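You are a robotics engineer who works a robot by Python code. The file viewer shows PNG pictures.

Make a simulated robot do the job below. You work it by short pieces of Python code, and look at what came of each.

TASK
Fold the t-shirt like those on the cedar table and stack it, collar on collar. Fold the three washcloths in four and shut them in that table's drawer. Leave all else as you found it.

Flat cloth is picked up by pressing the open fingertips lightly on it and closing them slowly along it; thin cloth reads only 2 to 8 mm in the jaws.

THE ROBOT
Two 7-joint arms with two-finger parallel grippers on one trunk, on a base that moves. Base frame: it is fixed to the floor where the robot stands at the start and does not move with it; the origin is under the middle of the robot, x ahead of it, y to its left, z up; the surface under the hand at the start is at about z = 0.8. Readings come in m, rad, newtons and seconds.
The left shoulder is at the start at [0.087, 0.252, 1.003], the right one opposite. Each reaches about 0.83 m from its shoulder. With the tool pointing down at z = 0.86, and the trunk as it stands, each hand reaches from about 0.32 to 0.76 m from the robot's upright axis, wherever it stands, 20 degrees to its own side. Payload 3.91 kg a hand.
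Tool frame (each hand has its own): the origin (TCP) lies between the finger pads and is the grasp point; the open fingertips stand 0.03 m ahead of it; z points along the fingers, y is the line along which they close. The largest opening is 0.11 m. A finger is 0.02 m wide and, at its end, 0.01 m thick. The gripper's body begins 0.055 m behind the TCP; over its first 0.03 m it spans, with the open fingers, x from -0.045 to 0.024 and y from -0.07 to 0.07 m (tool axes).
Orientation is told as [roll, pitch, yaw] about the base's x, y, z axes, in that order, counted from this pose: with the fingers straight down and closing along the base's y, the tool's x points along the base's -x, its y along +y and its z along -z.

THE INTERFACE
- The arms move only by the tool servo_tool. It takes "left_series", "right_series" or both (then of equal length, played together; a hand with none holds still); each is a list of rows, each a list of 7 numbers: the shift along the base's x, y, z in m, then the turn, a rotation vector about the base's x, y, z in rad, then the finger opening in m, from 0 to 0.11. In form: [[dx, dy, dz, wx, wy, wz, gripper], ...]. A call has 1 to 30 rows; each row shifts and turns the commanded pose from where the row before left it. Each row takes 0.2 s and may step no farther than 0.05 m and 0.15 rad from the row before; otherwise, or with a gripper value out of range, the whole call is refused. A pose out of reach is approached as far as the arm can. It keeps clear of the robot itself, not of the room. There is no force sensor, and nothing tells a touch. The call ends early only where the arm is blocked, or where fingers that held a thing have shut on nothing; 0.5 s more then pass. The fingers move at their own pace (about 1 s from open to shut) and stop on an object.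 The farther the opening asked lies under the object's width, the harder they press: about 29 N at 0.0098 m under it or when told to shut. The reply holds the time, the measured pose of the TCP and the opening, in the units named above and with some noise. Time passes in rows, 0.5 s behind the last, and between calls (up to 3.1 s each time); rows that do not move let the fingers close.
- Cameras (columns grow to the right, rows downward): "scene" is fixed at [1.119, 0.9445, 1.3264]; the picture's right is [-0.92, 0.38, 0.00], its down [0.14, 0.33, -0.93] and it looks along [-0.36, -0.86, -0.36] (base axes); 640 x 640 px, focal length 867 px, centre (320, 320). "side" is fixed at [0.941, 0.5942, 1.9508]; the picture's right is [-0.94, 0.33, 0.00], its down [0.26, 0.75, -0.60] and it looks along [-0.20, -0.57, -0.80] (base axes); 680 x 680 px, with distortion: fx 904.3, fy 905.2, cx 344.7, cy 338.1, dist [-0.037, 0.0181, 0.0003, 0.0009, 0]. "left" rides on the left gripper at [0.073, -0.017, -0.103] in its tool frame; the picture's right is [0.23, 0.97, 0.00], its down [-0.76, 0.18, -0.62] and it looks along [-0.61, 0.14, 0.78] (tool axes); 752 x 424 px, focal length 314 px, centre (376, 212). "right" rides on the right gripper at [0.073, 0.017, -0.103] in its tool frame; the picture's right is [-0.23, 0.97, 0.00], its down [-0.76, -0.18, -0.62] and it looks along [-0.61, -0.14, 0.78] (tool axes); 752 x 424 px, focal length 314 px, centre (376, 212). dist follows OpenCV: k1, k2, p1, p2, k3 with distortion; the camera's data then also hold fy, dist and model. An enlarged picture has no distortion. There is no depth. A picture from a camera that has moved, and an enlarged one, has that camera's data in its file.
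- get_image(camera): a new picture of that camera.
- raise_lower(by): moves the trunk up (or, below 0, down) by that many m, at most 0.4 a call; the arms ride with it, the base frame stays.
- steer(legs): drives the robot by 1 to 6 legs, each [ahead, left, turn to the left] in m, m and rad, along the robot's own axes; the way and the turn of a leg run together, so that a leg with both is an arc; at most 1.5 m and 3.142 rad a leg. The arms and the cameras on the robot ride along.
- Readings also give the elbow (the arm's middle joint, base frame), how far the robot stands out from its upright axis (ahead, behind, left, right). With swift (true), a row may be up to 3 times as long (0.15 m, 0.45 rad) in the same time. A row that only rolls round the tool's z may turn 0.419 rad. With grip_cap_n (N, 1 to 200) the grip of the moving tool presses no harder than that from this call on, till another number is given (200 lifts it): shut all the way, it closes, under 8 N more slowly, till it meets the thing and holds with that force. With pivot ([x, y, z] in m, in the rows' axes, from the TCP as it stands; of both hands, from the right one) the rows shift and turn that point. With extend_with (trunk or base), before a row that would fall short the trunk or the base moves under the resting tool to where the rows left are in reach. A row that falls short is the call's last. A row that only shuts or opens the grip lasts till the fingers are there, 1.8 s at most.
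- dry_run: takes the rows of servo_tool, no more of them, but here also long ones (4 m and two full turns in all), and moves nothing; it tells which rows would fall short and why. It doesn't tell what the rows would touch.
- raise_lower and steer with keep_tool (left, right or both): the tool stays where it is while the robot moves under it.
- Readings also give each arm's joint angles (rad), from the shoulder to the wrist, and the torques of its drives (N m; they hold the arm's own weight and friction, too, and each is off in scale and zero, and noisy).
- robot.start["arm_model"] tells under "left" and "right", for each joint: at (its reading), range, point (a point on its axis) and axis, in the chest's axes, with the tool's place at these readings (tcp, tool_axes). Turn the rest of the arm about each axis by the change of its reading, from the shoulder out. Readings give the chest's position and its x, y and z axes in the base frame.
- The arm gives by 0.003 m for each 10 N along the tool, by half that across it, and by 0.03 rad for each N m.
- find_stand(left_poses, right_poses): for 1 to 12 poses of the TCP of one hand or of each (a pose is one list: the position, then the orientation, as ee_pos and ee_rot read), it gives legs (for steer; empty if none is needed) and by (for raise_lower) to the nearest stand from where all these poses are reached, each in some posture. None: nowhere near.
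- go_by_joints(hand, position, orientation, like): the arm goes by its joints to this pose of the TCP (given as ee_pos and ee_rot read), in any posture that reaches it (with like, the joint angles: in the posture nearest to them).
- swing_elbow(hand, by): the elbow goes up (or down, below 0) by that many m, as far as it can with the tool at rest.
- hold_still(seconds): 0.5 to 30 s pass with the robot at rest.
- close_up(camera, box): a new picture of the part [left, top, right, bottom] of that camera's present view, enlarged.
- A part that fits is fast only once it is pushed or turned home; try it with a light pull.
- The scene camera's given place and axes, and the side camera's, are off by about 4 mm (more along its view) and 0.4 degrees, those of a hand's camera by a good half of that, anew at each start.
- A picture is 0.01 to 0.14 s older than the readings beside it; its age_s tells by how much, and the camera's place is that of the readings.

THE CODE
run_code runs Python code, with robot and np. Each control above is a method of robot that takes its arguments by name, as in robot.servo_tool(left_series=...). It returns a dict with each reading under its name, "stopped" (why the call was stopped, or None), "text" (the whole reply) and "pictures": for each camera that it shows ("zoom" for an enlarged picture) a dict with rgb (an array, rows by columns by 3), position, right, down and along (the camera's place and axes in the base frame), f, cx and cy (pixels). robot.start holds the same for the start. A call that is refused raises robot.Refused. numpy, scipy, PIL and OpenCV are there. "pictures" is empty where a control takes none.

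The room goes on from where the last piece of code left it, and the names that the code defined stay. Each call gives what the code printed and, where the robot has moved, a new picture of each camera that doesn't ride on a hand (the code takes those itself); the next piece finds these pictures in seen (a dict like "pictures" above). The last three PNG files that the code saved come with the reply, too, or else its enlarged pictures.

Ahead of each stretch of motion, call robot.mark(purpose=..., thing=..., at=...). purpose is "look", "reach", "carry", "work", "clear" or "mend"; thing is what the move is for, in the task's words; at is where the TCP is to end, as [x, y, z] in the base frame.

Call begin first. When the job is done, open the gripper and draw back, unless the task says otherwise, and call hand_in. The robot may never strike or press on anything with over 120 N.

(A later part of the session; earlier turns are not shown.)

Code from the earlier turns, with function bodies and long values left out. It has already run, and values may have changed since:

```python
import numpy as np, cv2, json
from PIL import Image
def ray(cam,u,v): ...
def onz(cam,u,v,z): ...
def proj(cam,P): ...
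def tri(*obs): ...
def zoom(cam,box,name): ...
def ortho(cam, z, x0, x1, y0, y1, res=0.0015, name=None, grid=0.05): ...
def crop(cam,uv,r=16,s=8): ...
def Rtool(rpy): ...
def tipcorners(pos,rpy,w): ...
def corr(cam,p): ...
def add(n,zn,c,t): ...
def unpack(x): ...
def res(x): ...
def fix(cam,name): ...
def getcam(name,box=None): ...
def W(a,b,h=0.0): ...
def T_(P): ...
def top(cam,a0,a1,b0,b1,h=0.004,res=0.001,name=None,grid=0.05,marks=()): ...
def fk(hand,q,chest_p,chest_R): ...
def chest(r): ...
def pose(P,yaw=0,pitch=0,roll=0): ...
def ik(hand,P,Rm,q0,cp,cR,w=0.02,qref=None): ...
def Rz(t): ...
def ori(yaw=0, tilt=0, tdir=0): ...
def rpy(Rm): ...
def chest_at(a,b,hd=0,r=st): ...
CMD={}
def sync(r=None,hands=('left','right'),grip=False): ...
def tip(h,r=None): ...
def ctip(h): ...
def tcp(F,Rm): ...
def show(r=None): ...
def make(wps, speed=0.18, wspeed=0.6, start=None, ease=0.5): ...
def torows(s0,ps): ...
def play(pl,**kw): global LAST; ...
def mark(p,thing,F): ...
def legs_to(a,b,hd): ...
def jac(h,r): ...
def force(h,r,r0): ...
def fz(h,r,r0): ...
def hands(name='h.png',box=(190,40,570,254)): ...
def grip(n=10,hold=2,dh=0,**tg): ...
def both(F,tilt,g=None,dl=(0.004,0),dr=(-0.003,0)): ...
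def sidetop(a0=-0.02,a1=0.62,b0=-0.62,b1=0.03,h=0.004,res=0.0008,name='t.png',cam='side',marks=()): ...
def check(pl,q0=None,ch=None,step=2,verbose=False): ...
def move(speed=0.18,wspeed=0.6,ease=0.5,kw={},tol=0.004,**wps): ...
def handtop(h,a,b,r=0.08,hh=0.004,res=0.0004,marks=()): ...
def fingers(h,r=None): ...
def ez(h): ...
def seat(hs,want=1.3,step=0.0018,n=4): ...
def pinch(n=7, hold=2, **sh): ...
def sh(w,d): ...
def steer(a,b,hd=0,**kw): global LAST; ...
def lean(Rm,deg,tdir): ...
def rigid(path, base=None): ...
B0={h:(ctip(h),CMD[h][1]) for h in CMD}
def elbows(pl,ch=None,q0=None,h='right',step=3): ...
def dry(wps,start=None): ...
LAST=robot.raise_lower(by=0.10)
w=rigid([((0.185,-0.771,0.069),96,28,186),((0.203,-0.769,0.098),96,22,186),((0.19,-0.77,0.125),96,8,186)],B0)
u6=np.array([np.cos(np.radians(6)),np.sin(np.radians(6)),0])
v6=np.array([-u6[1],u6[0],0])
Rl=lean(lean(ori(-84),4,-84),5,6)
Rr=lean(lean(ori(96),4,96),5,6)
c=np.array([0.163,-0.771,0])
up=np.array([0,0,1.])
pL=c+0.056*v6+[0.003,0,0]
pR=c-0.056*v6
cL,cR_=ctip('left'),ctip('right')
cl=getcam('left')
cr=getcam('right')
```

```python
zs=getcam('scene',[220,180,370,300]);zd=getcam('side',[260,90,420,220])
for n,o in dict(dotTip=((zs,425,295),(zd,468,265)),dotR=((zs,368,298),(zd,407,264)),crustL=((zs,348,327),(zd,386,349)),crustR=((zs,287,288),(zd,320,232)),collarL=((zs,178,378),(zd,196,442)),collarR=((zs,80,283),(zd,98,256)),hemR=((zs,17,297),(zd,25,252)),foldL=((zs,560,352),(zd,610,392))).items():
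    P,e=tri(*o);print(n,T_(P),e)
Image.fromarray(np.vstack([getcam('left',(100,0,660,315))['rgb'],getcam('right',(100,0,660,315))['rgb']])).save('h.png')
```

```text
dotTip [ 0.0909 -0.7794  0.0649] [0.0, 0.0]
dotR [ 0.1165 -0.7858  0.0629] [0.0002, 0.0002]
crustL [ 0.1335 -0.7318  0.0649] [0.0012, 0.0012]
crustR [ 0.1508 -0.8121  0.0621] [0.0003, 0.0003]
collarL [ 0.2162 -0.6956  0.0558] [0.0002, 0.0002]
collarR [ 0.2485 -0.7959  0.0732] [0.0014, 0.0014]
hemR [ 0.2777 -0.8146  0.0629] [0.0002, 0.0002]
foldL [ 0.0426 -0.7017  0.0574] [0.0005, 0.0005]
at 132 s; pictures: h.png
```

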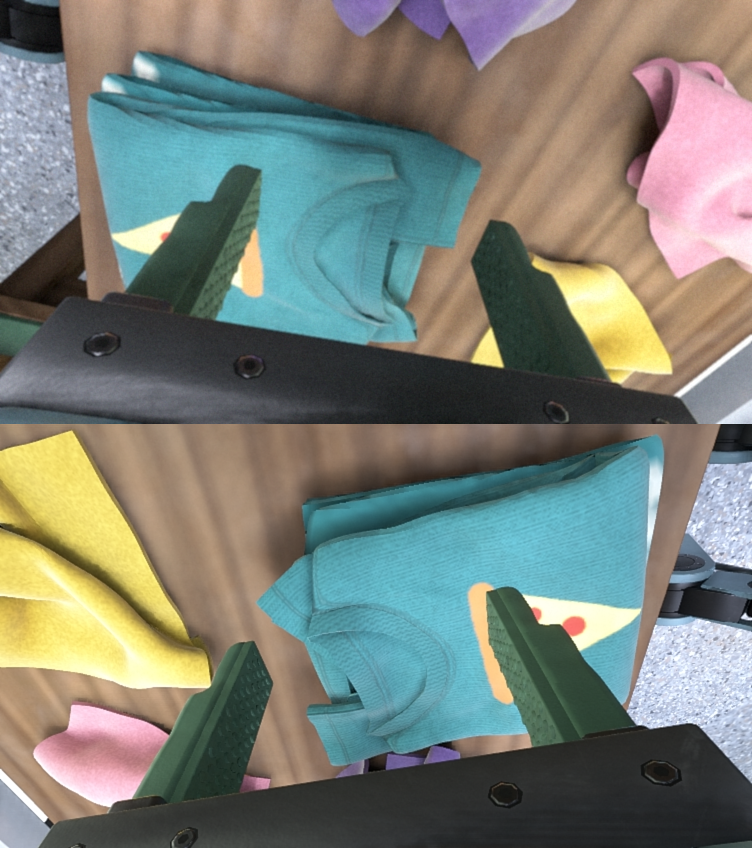

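```python
Rl=lean(ori(-84),3,-84);Rr=lean(ori(96),3,96)
pL=np.array([0.194,-0.703,0]);pR=np.array([0.218,-0.826,0])
mark('work','t-shirt',(0.22,-0.77,0.05))
move(left=[(pL+0.085*up,Rl,0.004),(pL+0.051*up,None,None)],right=[(pR+0.09*up,Rr,0.004),(pR+0.051*up,None,None)],speed=[0.15,0.04],ease=0.3)
seat(['left','right'],want=0.7,step=0.0018,n=5)
cL,cR_=ctip('left'),ctip('right');cl0=getcam('left')
move(left=[(cL+[0.015,-0.005,0],None,None)],right=[(cR_+[0.006,-0.005,0],None,None)],speed=0.02,ease=0.2);show()
Image.fromarray(getcam('scene',[220,180,370,300])['rgb']).save('z1.png')
hands(box=(100,0,660,315))
```

```text
press mm {'left': np.float64(1.6), 'right': np.float64(1.3)} {'left': np.float64(0.0526), 'right': np.float64(0.0523)}
t 136.1 stopped None base [-0.3444 -0.6939] -0.6 chest z 1.1097
  left tip [ 0.2083 -0.7062  0.052 ] err [-0.2  1.6  1. ] w 0.0038 q [ 2.13  0.15 -1.72  1.32  1.66 -1.4  -0.3 ]
  right tip [ 0.2238 -0.8296  0.0524] err [0.2 1.5 1.4] w 0.0042 q [ 2.06  0.48 -1.61  1.47  1.58 -1.48 -0.7 ]
at 136 s; pictures: scene, side, z1.png, h.png
```

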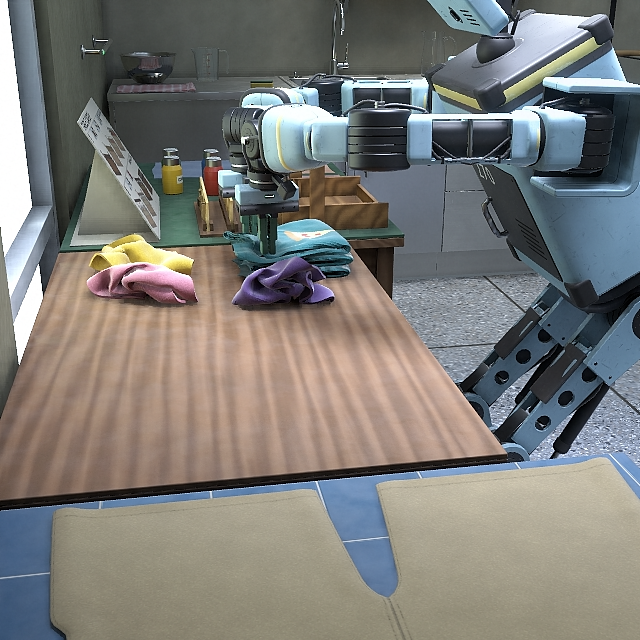

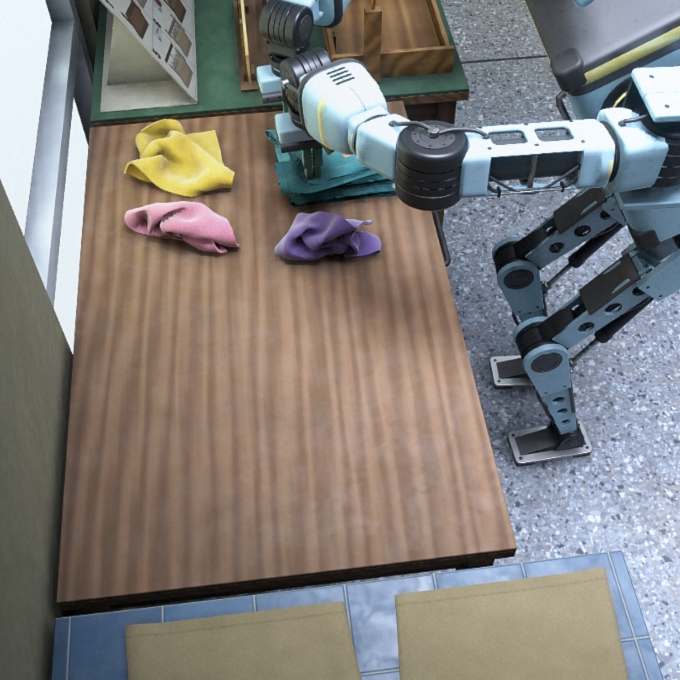

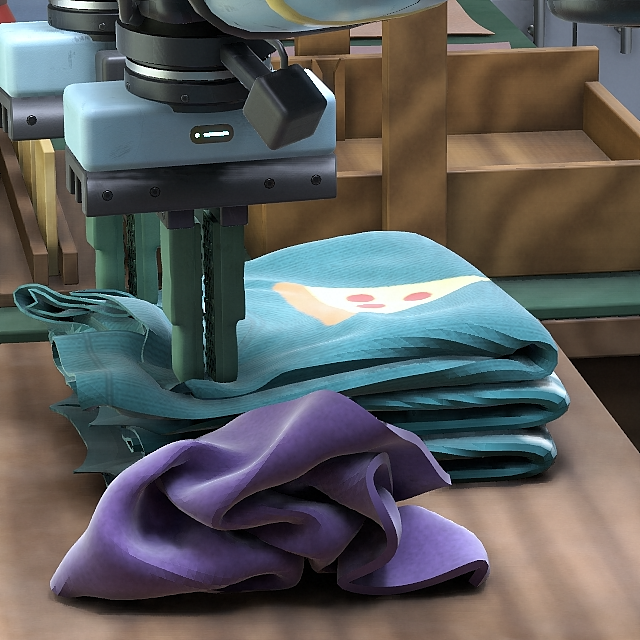

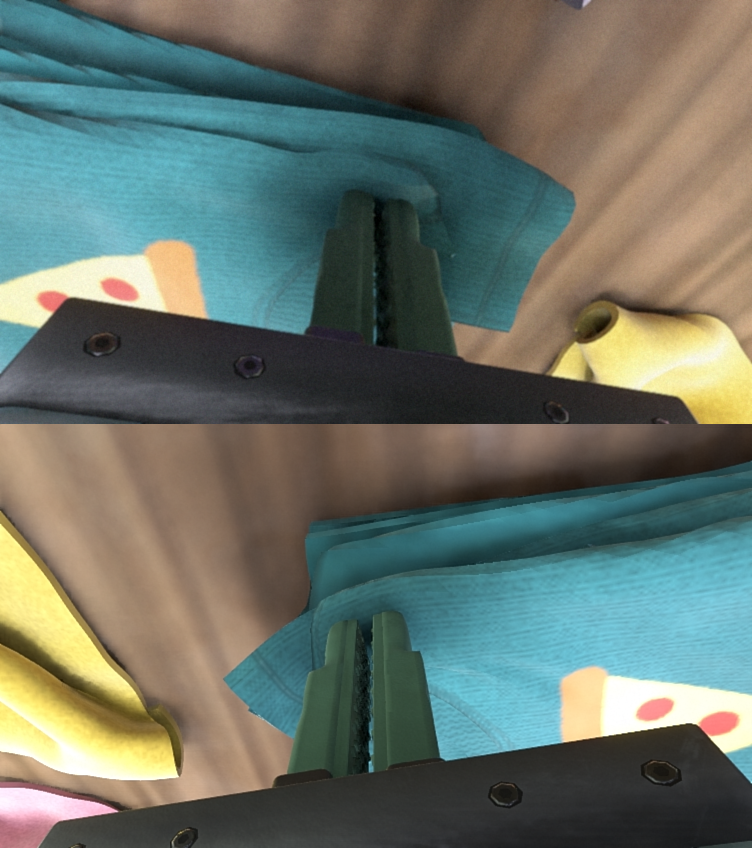

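```python
cL,cR_=ctip('left'),ctip('right')
move(left=[(cL+[0.021,-0.007,-0.001],None,None)],right=[(cR_+[0.009,-0.005,0],None,None)],speed=0.022,ease=0.2);show()
mark('clear','t-shirt',(0.22,-0.77,0.16))
cL,cR_=ctip('left'),ctip('right')
move(left=[(cL+0.03*up,None,None),(cL+[0.0,0.07,0.12],ori(-84,0),0.05)],right=[(cR_+0.03*up,None,None),(cR_+[0.0,0.0,0.12],ori(90,0),0.05)],speed=[0.08,0.15])
Image.fromarray(getcam('scene',[220,180,370,300])['rgb']).save('z1.png')
cl=getcam('left');cr=getcam('right')
Image.fromarray(np.hstack([top(cl,-0.02,0.32,-0.92,-0.62,h=0.058,res=0.0007),top(cr,-0.02,0.32,-0.92,-0.62,h=0.058,res=0.0007)])).save('t.png')
Image.fromarray(np.vstack([cl['rgb'],cr['rgb']])).save('h.png')
```

```text
t 141.2 stopped None base [-0.3444 -0.6939] -0.6 chest z 1.1097
  left tip [ 0.2299 -0.7132  0.0516] err [0.3 1.8 1.6] w 0.0038 q [ 2.11  0.1  -1.7   1.2   1.66 -1.41 -0.37]
  right tip [ 0.2331 -0.835   0.0516] err [0.4 1.  0.6] w 0.0042 q [ 2.05  0.47 -1.6   1.43  1.58 -1.48 -0.73]
at 144 s; pictures: scene, side, z1.png, t.png, h.png
```

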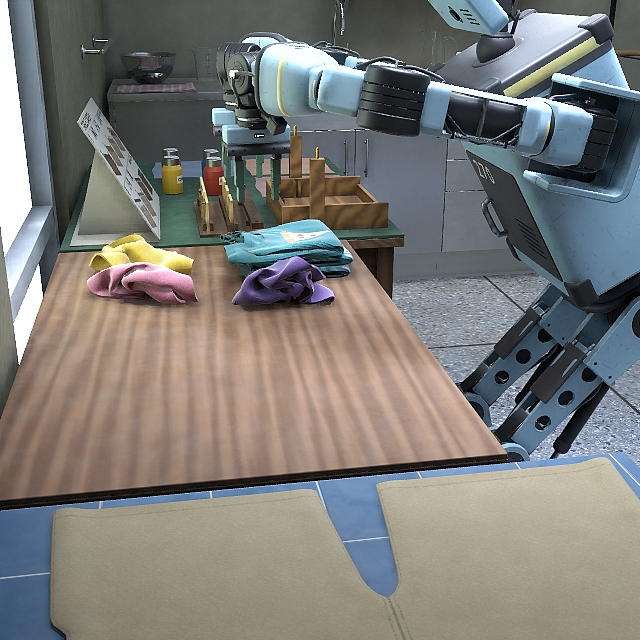

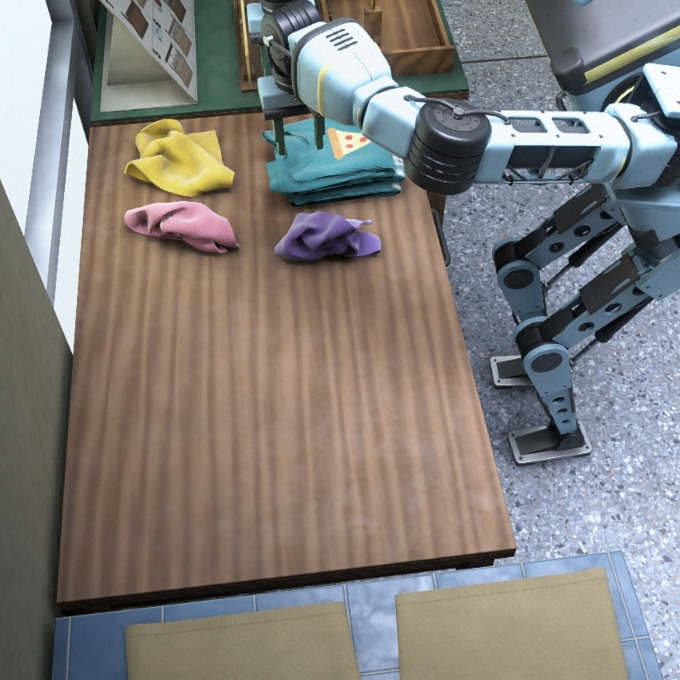

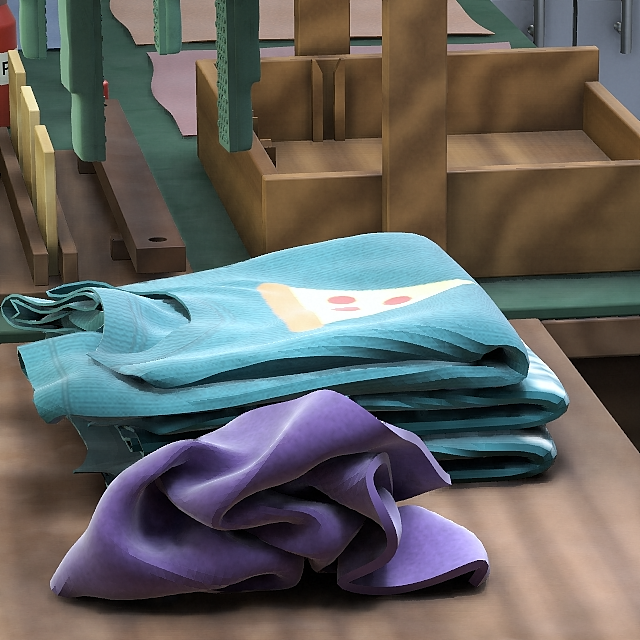

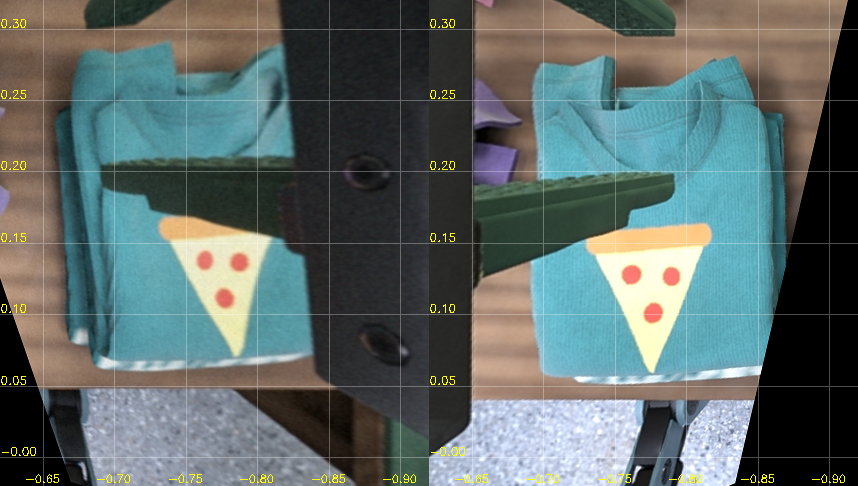

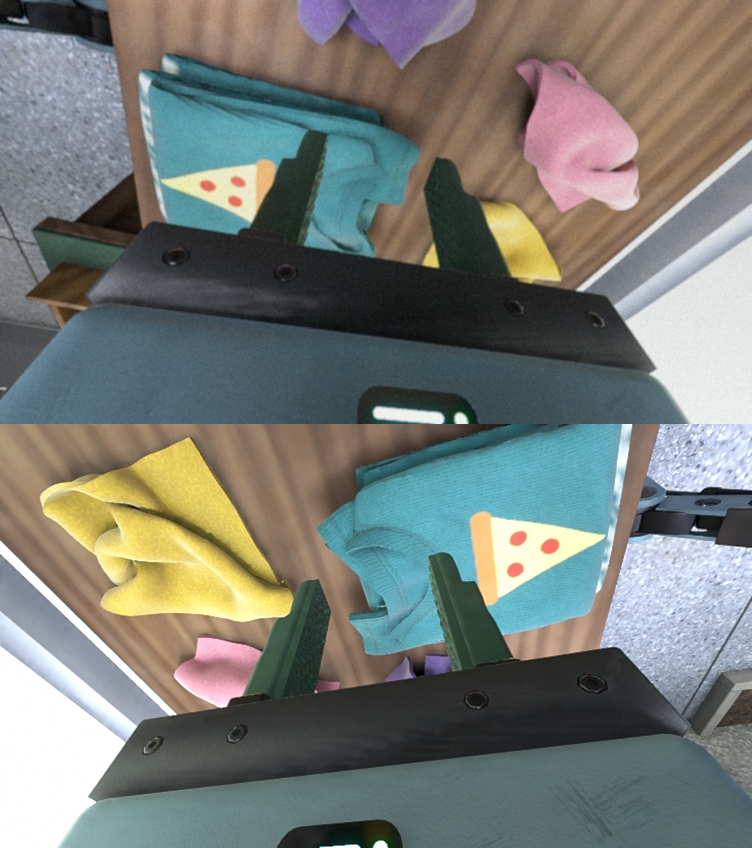

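```python
PZ=dict(side=getcam('side',[265,190,395,280]),scene=getcam('scene',[222,240,345,320]),left=getcam('left',(280,0,500,124)))
Image.fromarray(PZ['side']['rgb']).save('z1.png');Image.fromarray(PZ['scene']['rgb']).save('z2.png')
KZ=dict(left=getcam('left',(470,45,690,225)));YZ=dict(right=getcam('right',(10,0,340,205)))
Image.fromarray(np.vstack([PZ['left']['rgb'],KZ['left']['rgb'],YZ['right']['rgb']])).save('h.png')
```

```text
at 144 s; pictures: z1.png, z2.png, h.png
```

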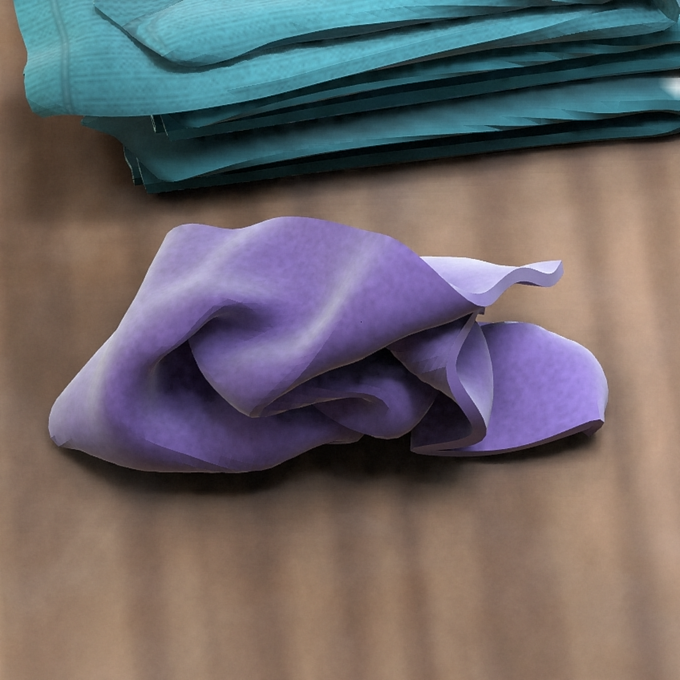

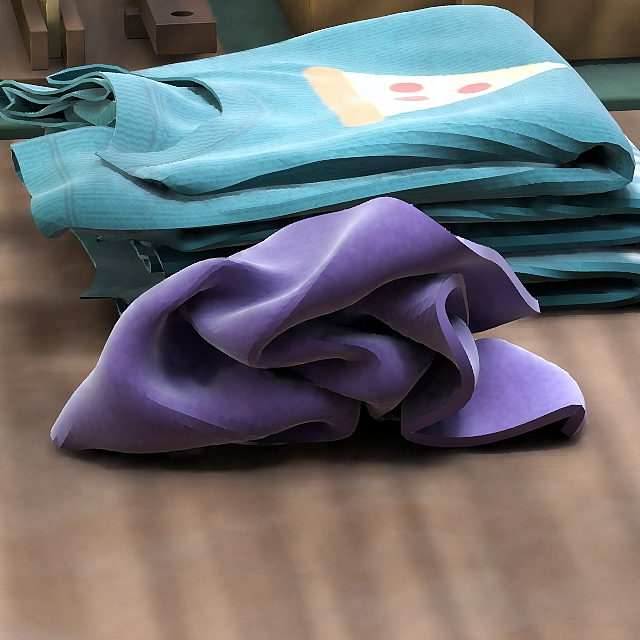

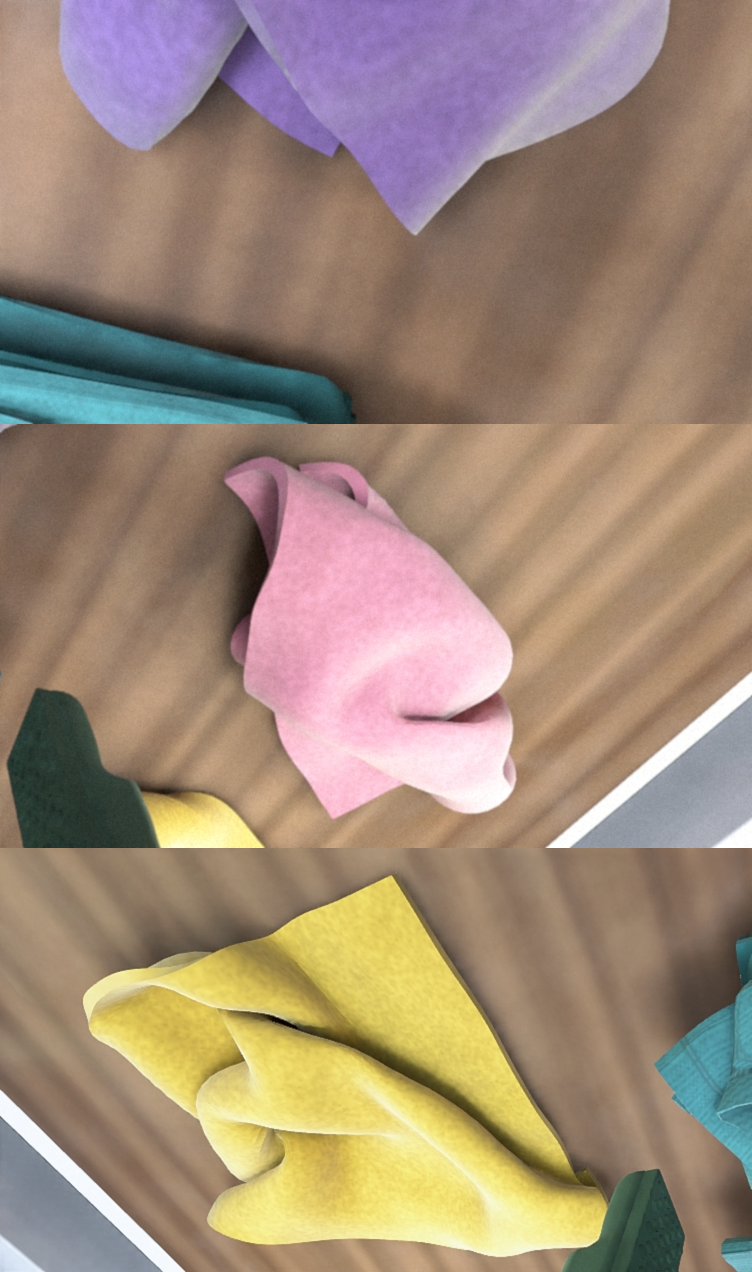

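```python
mark('reach','purple washcloth',(0.22,-0.64,0.17))
steer(-0.344,-0.49);show()
cl=getcam('left');cr=getcam('right')
Image.fromarray(np.vstack([cl['rgb'],cr['rgb']])).save('h.png')
def around(name,F,r=0.11):
    c=getcam(name);uv=proj(c,[W(F[0]+i*r,F[1]+j*r,F[2]) for i in(-1,1) for j in(-1,1)]);H_,W_=c['rgb'].shape[:2]
    lo=np.clip(uv.min(0),0,[W_,H_]);hi=np.clip(uv.max(0),0,[W_,H_]);return getcam(name,[lo[0],lo[1],hi[0],hi[1]])
zl=around('left',(0.19,-0.6,0.02),0.09);zr=around('right',(0.19,-0.6,0.02),0.09)
Image.fromarray(np.vstack([zl['rgb'],zr['rgb']])).save('h2.png')
```

```text
t 146.8 stopped None base [-0.3437 -0.4924] 0.1 chest z 1.1105
  left tip [ 0.2307 -0.4358  0.1704] err [0. 0. 0.] w 0.0507 q [ 2.3   0.26 -1.64  1.3   1.77 -1.62 -0.42]
  right tip [ 0.2349 -0.6269  0.1713] err [0. 0. 0.] w 0.0505 q [ 2.26  0.44 -1.56  1.39  1.71 -1.68 -0.62]
at 147 s; pictures: scene, side, h.png, h2.png
```

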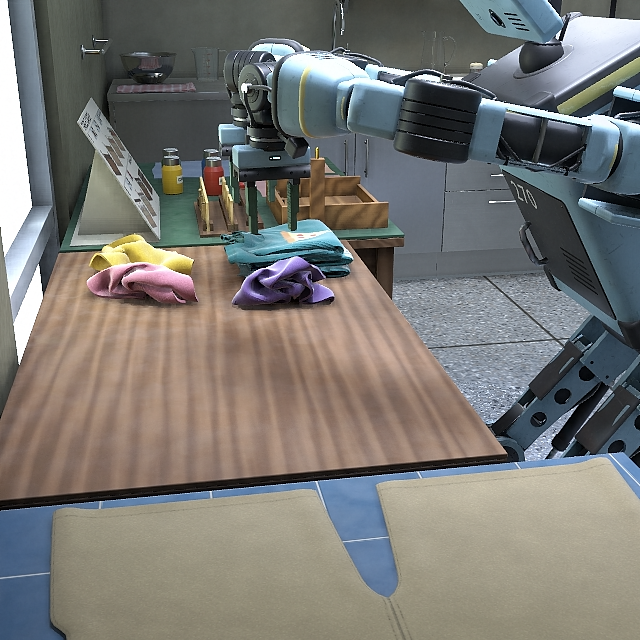

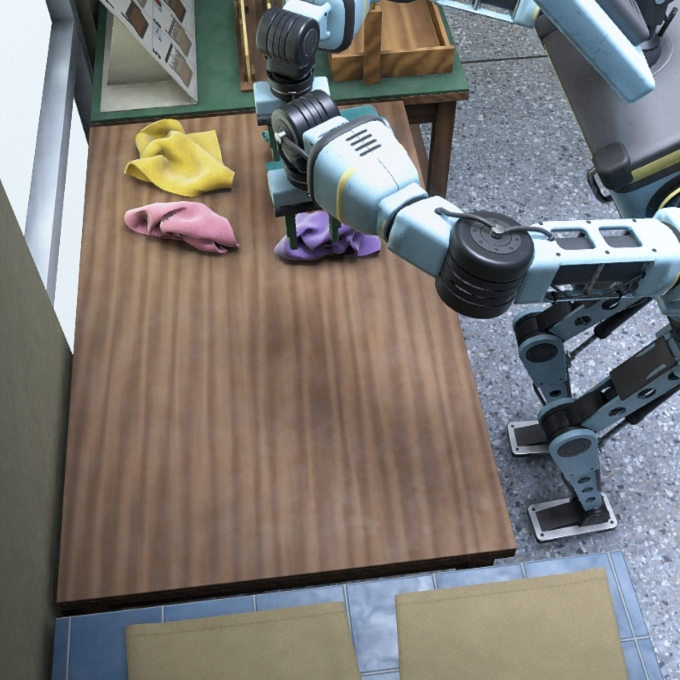

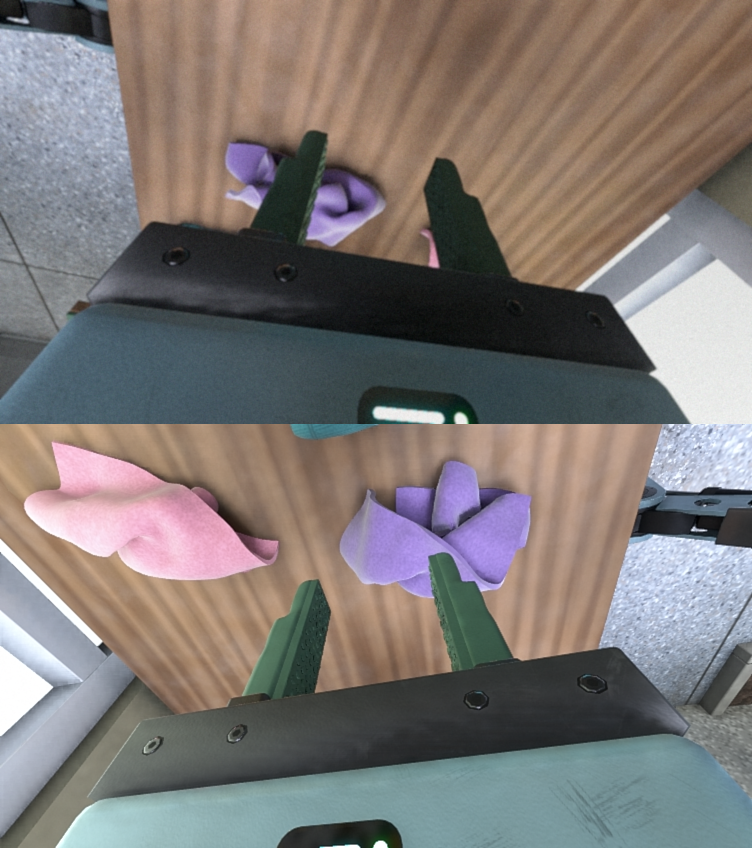

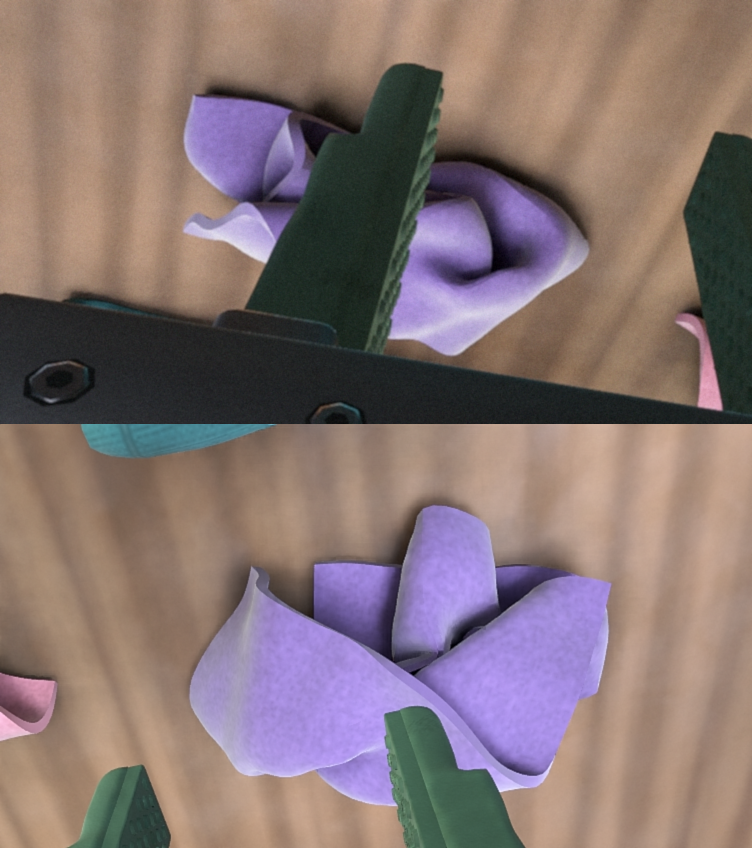

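```python
for n,o in dict(A=((zr,252,144),(PZ['left'],415,235)),A2=((zr,268,160),(PZ['left'],385,195)),B=((zr,610,160),(PZ['side'],562,262),(PZ['scene'],538,305),(zl,186,230)),
   M=((zr,540,357),(PZ['side'],485,305),(zl,250,203)),C=((zr,315,141),(PZ['left'],335,155)),D=((PZ['side'],603,425),(PZ['scene'],580,415),(zl,193,96)),
   E=((PZ['side'],50,440),(PZ['scene'],53,440),(zl,586,250)),top=((PZ['side'],395,238),(PZ['scene'],385,197))).items():
    P,e=tri(*o);print(n,T_(P),e)
a=top(zr,0.08,0.30,-0.70,-0.52,h=0.012,res=0.0004,grid=0.02);b=top(zr,0.08,0.30,-0.70,-0.52,h=0.04,res=0.0004,grid=0.02)
Image.fromarray(np.hstack([a,b])).save('t.png')
Image.fromarray(np.vstack([getcam('right',(325,40,445,125))['rgb'],getcam('right',(440,40,560,180))['rgb']])).save('h.png')
```

```text
A [ 0.2454 -0.6332  0.0143] [0.0056, 0.0056]
A2 [ 0.2379 -0.6266  0.0136] [0.0027, 0.0027]
B [ 0.1135 -0.6039  0.032 ] [0.0034, 0.0023, 0.0024, 0.008]
M [ 0.148  -0.5495  0.0705] [0.0022, 0.004, 0.0061]
C [ 0.2212 -0.6254 -0.0004] [0.0058, 0.0058]
D [ 0.1084 -0.5507  0.0101] [0.0034, 0.0019, 0.0052]
E [ 0.286  -0.5687  0.0085] [0.0019, 0.0025, 0.004]
top [ 0.1705 -0.5692  0.086 ] [0.0, 0.0]
at 147 s; pictures: t.png, h.png
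```

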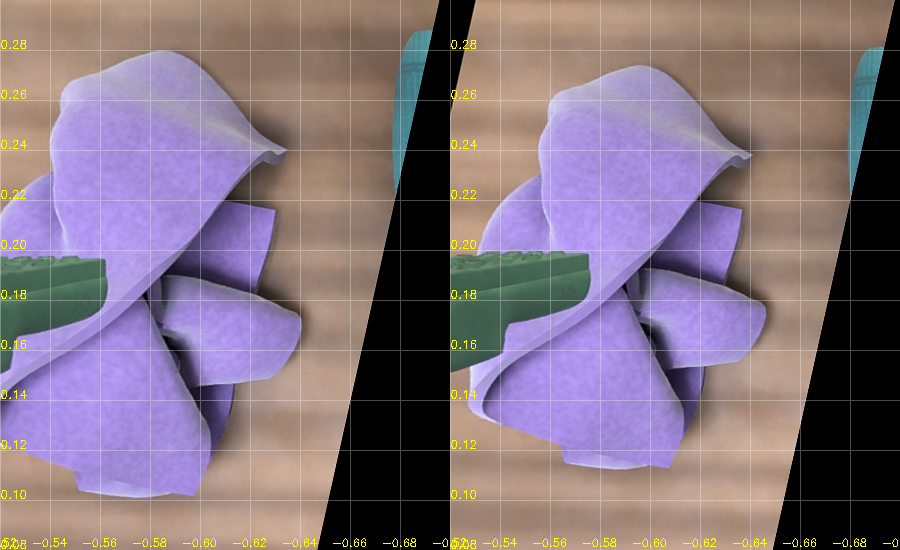

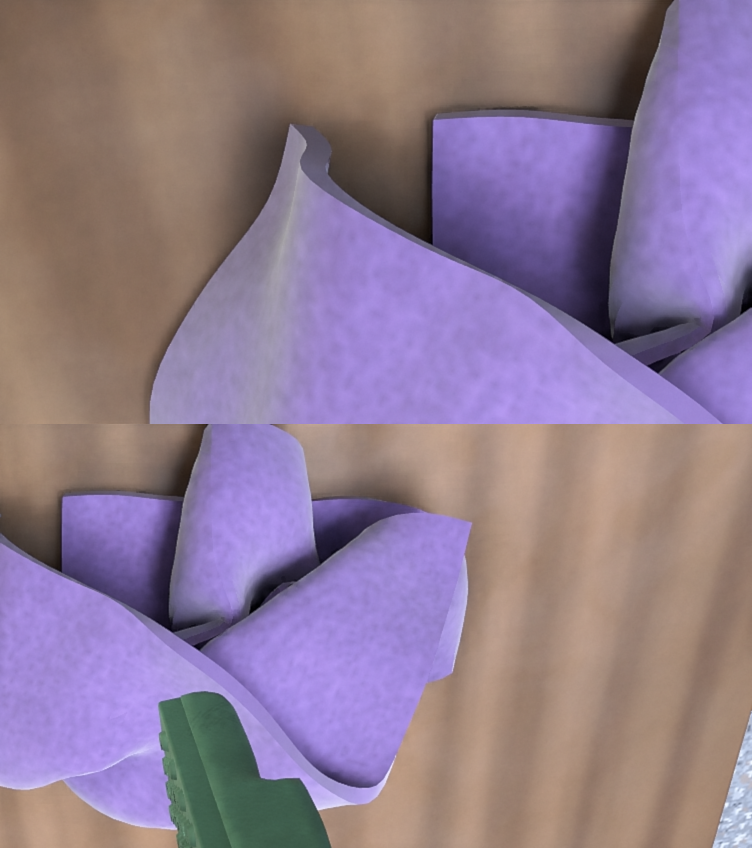

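```python
zA=getcam('right',(325,40,445,125))
for n,o in dict(r1=((PZ['left'],415,235),(PZ['side'],178,226)),r2=((PZ['side'],178,226),(PZ['scene'],222,258)),r3=((zA,291,125),(PZ['side'],178,226)),r4=((zA,303,160),(PZ['side'],178,226)),r5=((zA,291,125),(PZ['left'],415,235)),r6=((zA,303,160),(PZ['left'],415,235)),r7=((zl,452,353),(PZ['left'],415,235)),r8=((zl,452,353),(zA,291,125))).items():
    P,e=tri(*o);print(n,T_(P),e)
print(T_(zA['position']),T_(PZ['left']['position']),T_(zl['position']))
a=top(PZ['left'],0.12,0.30,-0.70,-0.52,h=0.03,res=0.0004,grid=0.02);b=top(zl,0.12,0.30,-0.70,-0.52,h=0.03,res=0.0004,grid=0.02)
Image.fromarray(np.hstack([a,b])).save('t.png')
```

```text
r1 [ 0.2406 -0.6237  0.0479] [0.0053, 0.0053]
r2 [ 0.2284 -0.6129  0.0546] [0.0077, 0.0077]
r3 [ 0.2367 -0.6384  0.0311] [0.002, 0.002]
r4 [ 0.2363 -0.6339  0.0355] [0.0014, 0.0014]
r5 [ 0.2455 -0.6334  0.0134] [0.0056, 0.0056]
r6 [ 0.2437 -0.6306  0.0263] [0.0054, 0.0054]
r7 [ 0.2458 -0.6273  0.0377] [0.0016, 0.0016]
r8 [ 0.2423 -0.6374  0.0272] [0.0034, 0.0034]
[ 0.2187 -0.7     0.3033] [ 0.2064 -0.5715  0.3022] [ 0.2054 -0.3647  0.3019]
at 147 s; pictures: t.png
```

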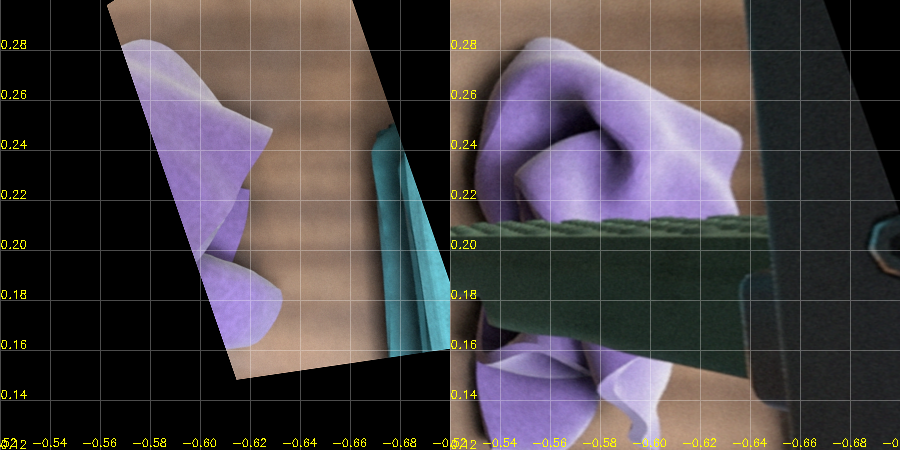

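```python
RA=ori(90,20,90)
mark('reach','purple washcloth',(0.244,-0.611,0.011))
move(right=[((0.244,-0.636,0.08),RA,0.066),((0.244,-0.611,0.011),None,None)],speed=[0.14,0.07]);show()
Image.fromarray(np.vstack([getcam('right',(160,20,600,268))['rgb'],around('left',(0.22,-0.6,0.02),0.08)['rgb']])).save('h.png')
Image.fromarray(getcam('scene',[205,200,345,320])['rgb']).save('z1.png')
```

```text
t 149.5 stopped None base [-0.3436 -0.4922] 0.1 chest z 1.1098
  left tip [ 0.2306 -0.4361  0.1705] err [-0.1 -0.2  0.1] w 0.0507 q [ 2.31  0.26 -1.64  1.3   1.77 -1.62 -0.42]
  right tip [ 0.2438 -0.6108  0.0113] err [-0.1  0.3  0.3] w 0.0657 q [ 1.9   0.55 -1.52  1.4   1.66 -1.24 -0.77]
at 150 s; pictures: scene, side, h.png, z1.png
```

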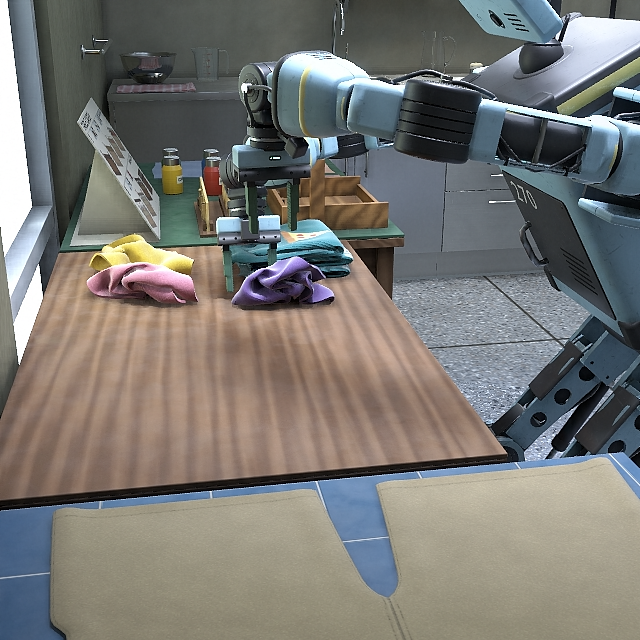

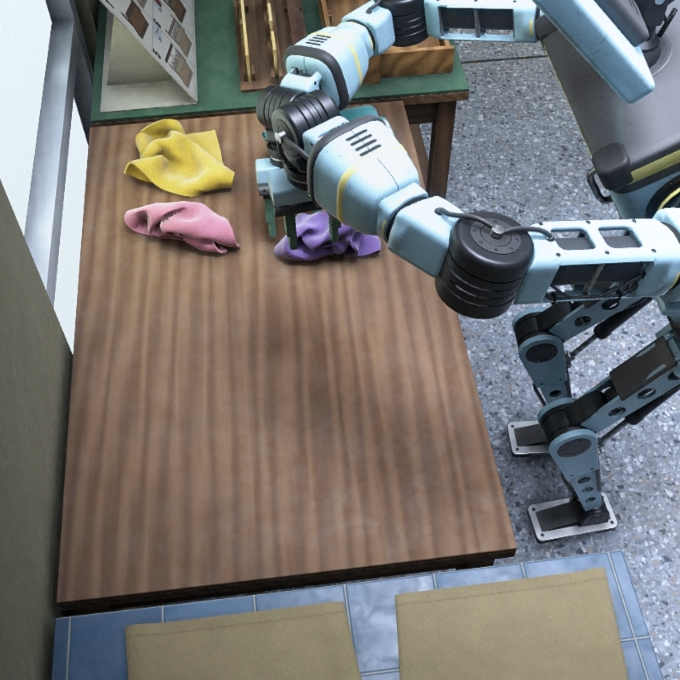

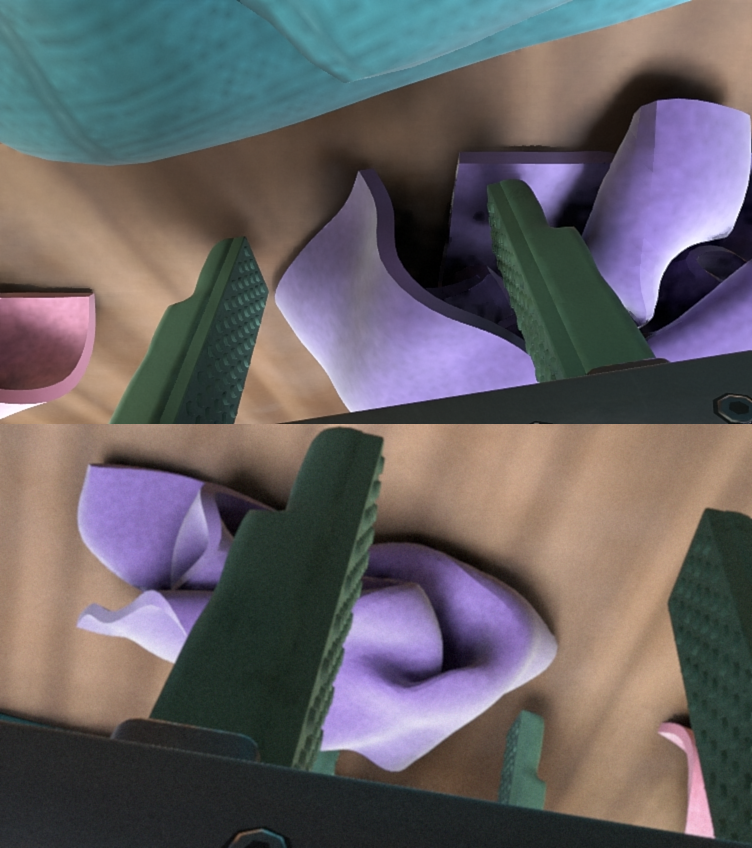

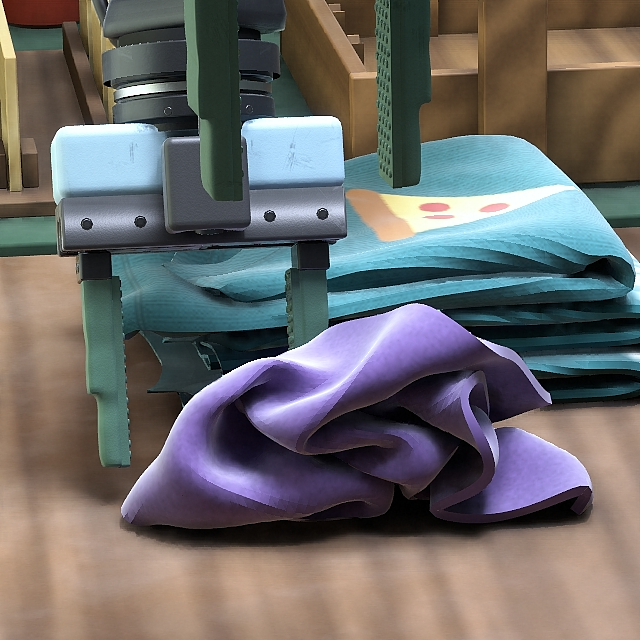

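```python
zn=getcam('right',(160,20,600,268))
for o in (((zn,360,171),(zA,291,125)),((zn,372,171),(zA,320,131)),((zn,400,280),(zA,312,182))):
    P,e=tri(*o);print(T_(P),e)
move(right=[((0.244,-0.612,0.0155),None,0.058),((0.242,-0.612,0.0155),None,0.0)],speed=0.03,ease=0.1)
play({'right':[tuple(CMD['right'])]*1});show()
Image.fromarray(getcam('right',(160,20,600,268))['rgb']).save('h.png')
```

```text
[ 0.2407 -0.6329  0.0059] [0.0002, 0.0002]
[ 0.237  -0.6304  0.0041] [0.0012, 0.0012]
[ 0.2357 -0.6318  0.0409] [0.0009, 0.0009]
t 156.7 stopped None base [-0.3436 -0.4922] 0.1 chest z 1.1102
  left tip [ 0.2306 -0.436   0.1705] err [-0.1 -0.1  0.1] w 0.0507 q [ 2.3   0.26 -1.64  1.3   1.77 -1.62 -0.42]
  right tip [ 0.2424 -0.6121  0.0153] err [ 0.4 -0.3 -0.2] w 0.0029 q [ 1.91  0.56 -1.53  1.41  1.68 -1.23 -0.77]
at 157 s; pictures: scene, side, h.png
```

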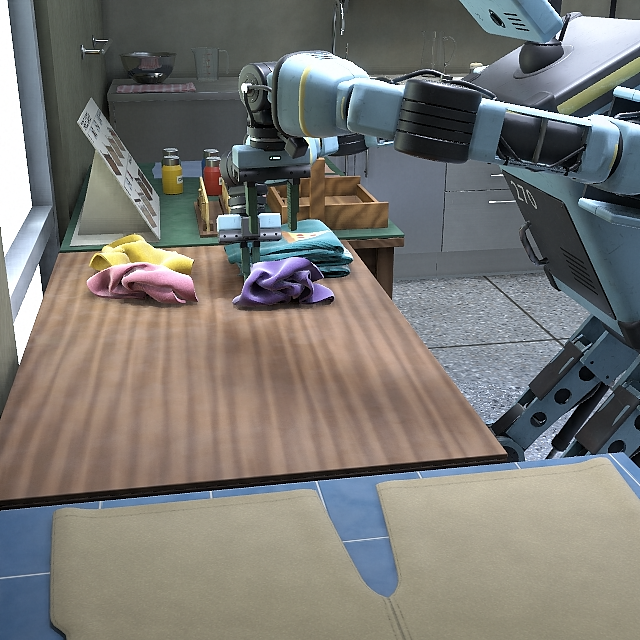

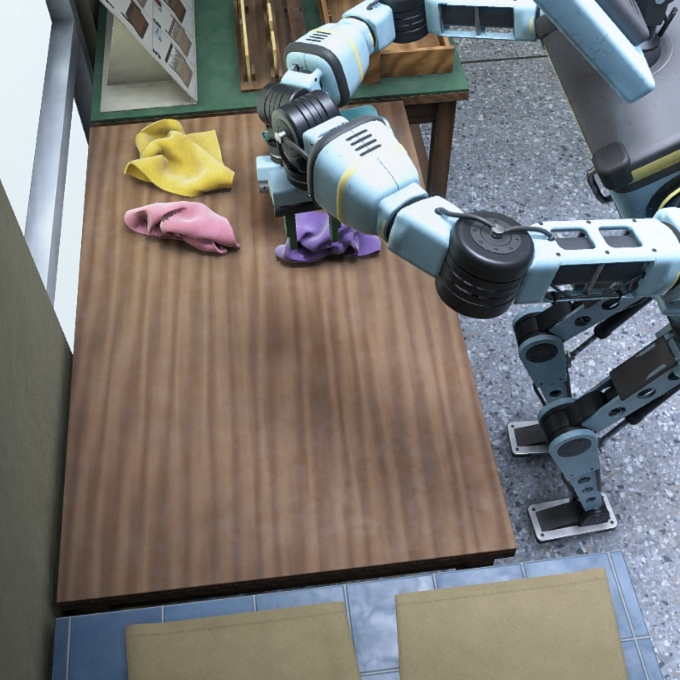

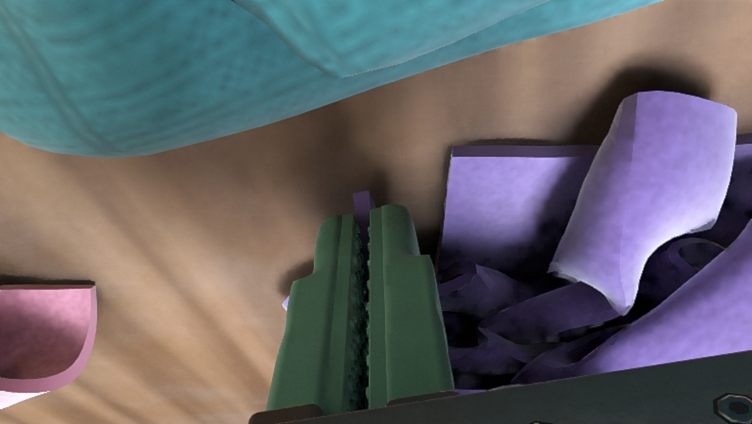

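```python
wr=[((0.24,-0.605,0.08),ori(90,12,90),None),((0.25,-0.575,0.22),ori(90,12,20),None),((0.27,-0.56,0.375),ori(90,35,10),None)]
wl=[((0.23,-0.41,0.175),ori(-90,8,-90),None),((0.24,-0.38,0.185),ori(-90,25,-90),None),((0.25,-0.37,0.19),ori(-90,40,-90),None)]
d=dry(dict(left=wl,right=wr))
if 'every row' in d['text']:
    mark('work','purple washcloth',wr[-1][0])
    move(left=wl,right=wr,speed=0.15);robot.hold_still(seconds=0.5);show()
    Image.fromarray(np.vstack([getcam('left')['rgb'],getcam('right')['rgb']])).save('h.png')
    HZ=dict(scene=around('scene',(0.27,-0.56,0.2),0.2))
    Image.fromarray(getcam('scene',[130,20,400,320])['rgb']).save('z1.png')
```

```text
every row is in reach
t 160.2 stopped None base [-0.3436 -0.4922] 0.1 chest z 1.1103
  left tip [ 0.2497 -0.3704  0.1901] err [-0.3 -0.4  0.1] w 0.0507 q [ 2.06  0.69 -1.34  1.4   2.04 -1.31 -0.88]
  right tip [ 0.2702 -0.5598  0.3752] err [0.2 0.1 0.2] w 0.0029 q [ 2.55  0.37 -1.44  1.46  1.48 -1.54 -0.46]
at 161 s; pictures: scene, side, h.png, z1.png
```

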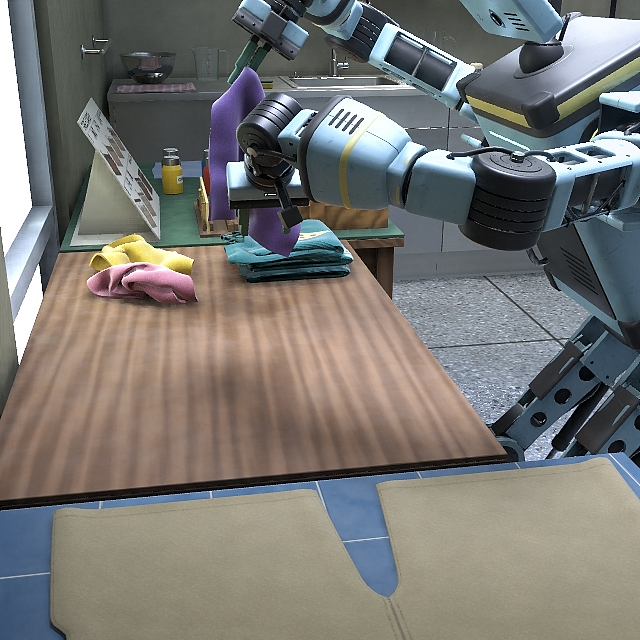

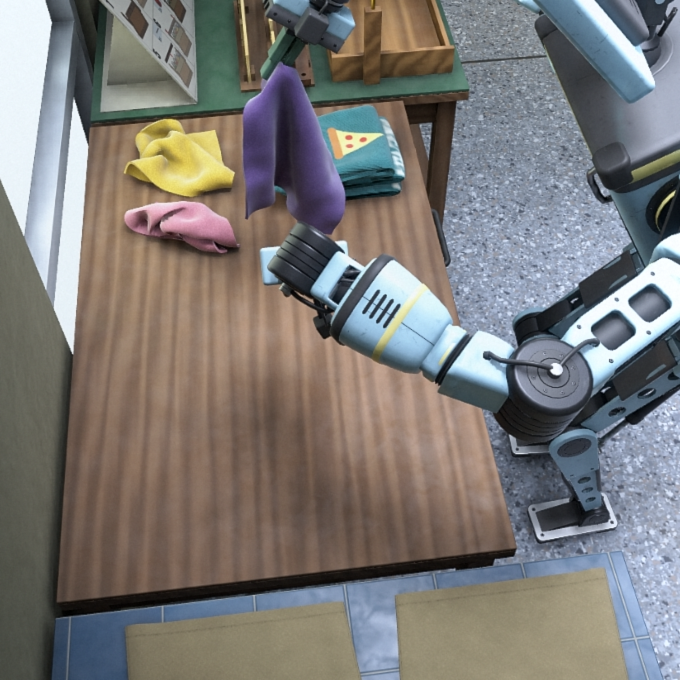

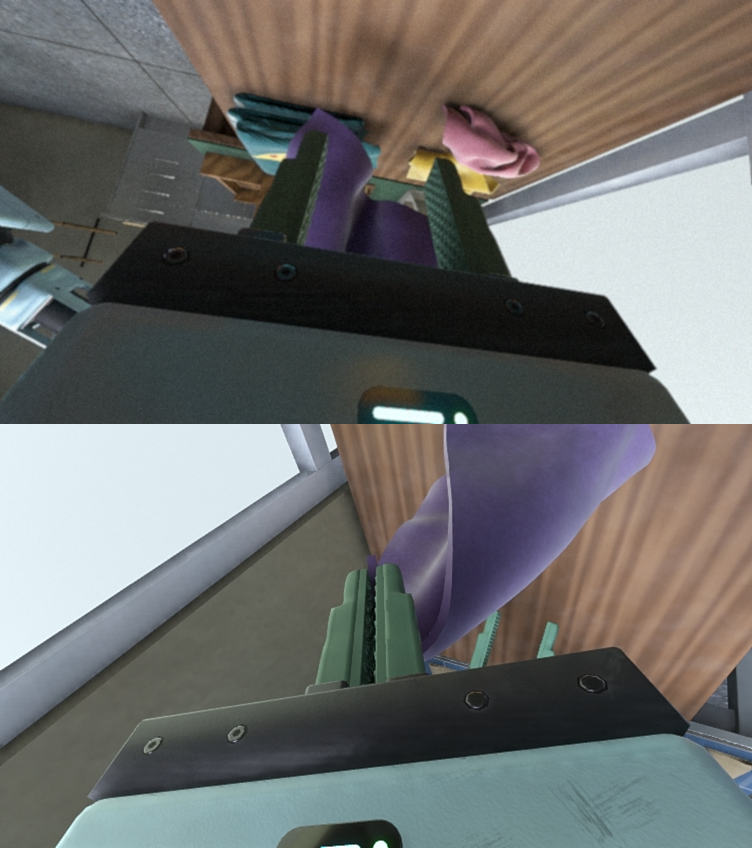

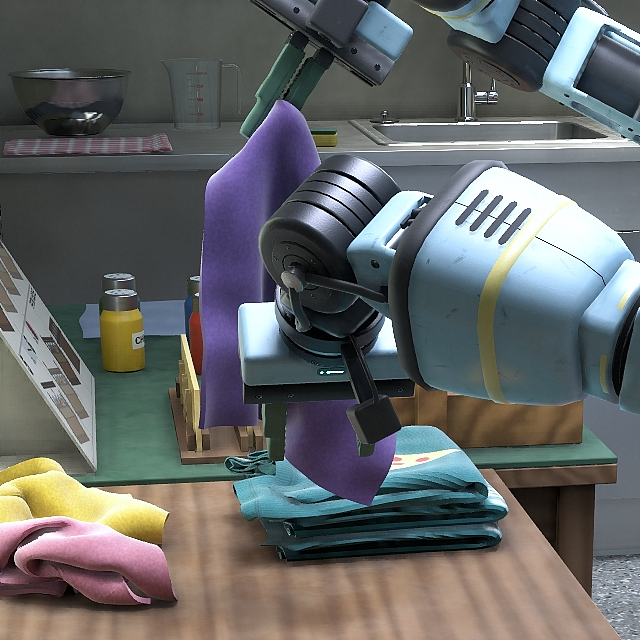

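```python
zs=getcam('scene',[190,130,310,260]);zd=getcam('side',[225,120,355,250]);zl=getcam('left',(270,90,470,250))
Image.fromarray(np.hstack([cv2.resize(zs['rgb'],(680,680)),zd['rgb']])).save('z1.png');Image.fromarray(zl['rgb']).save('h.png')
```

```text
at 164 s; pictures: z1.png, h.png
```

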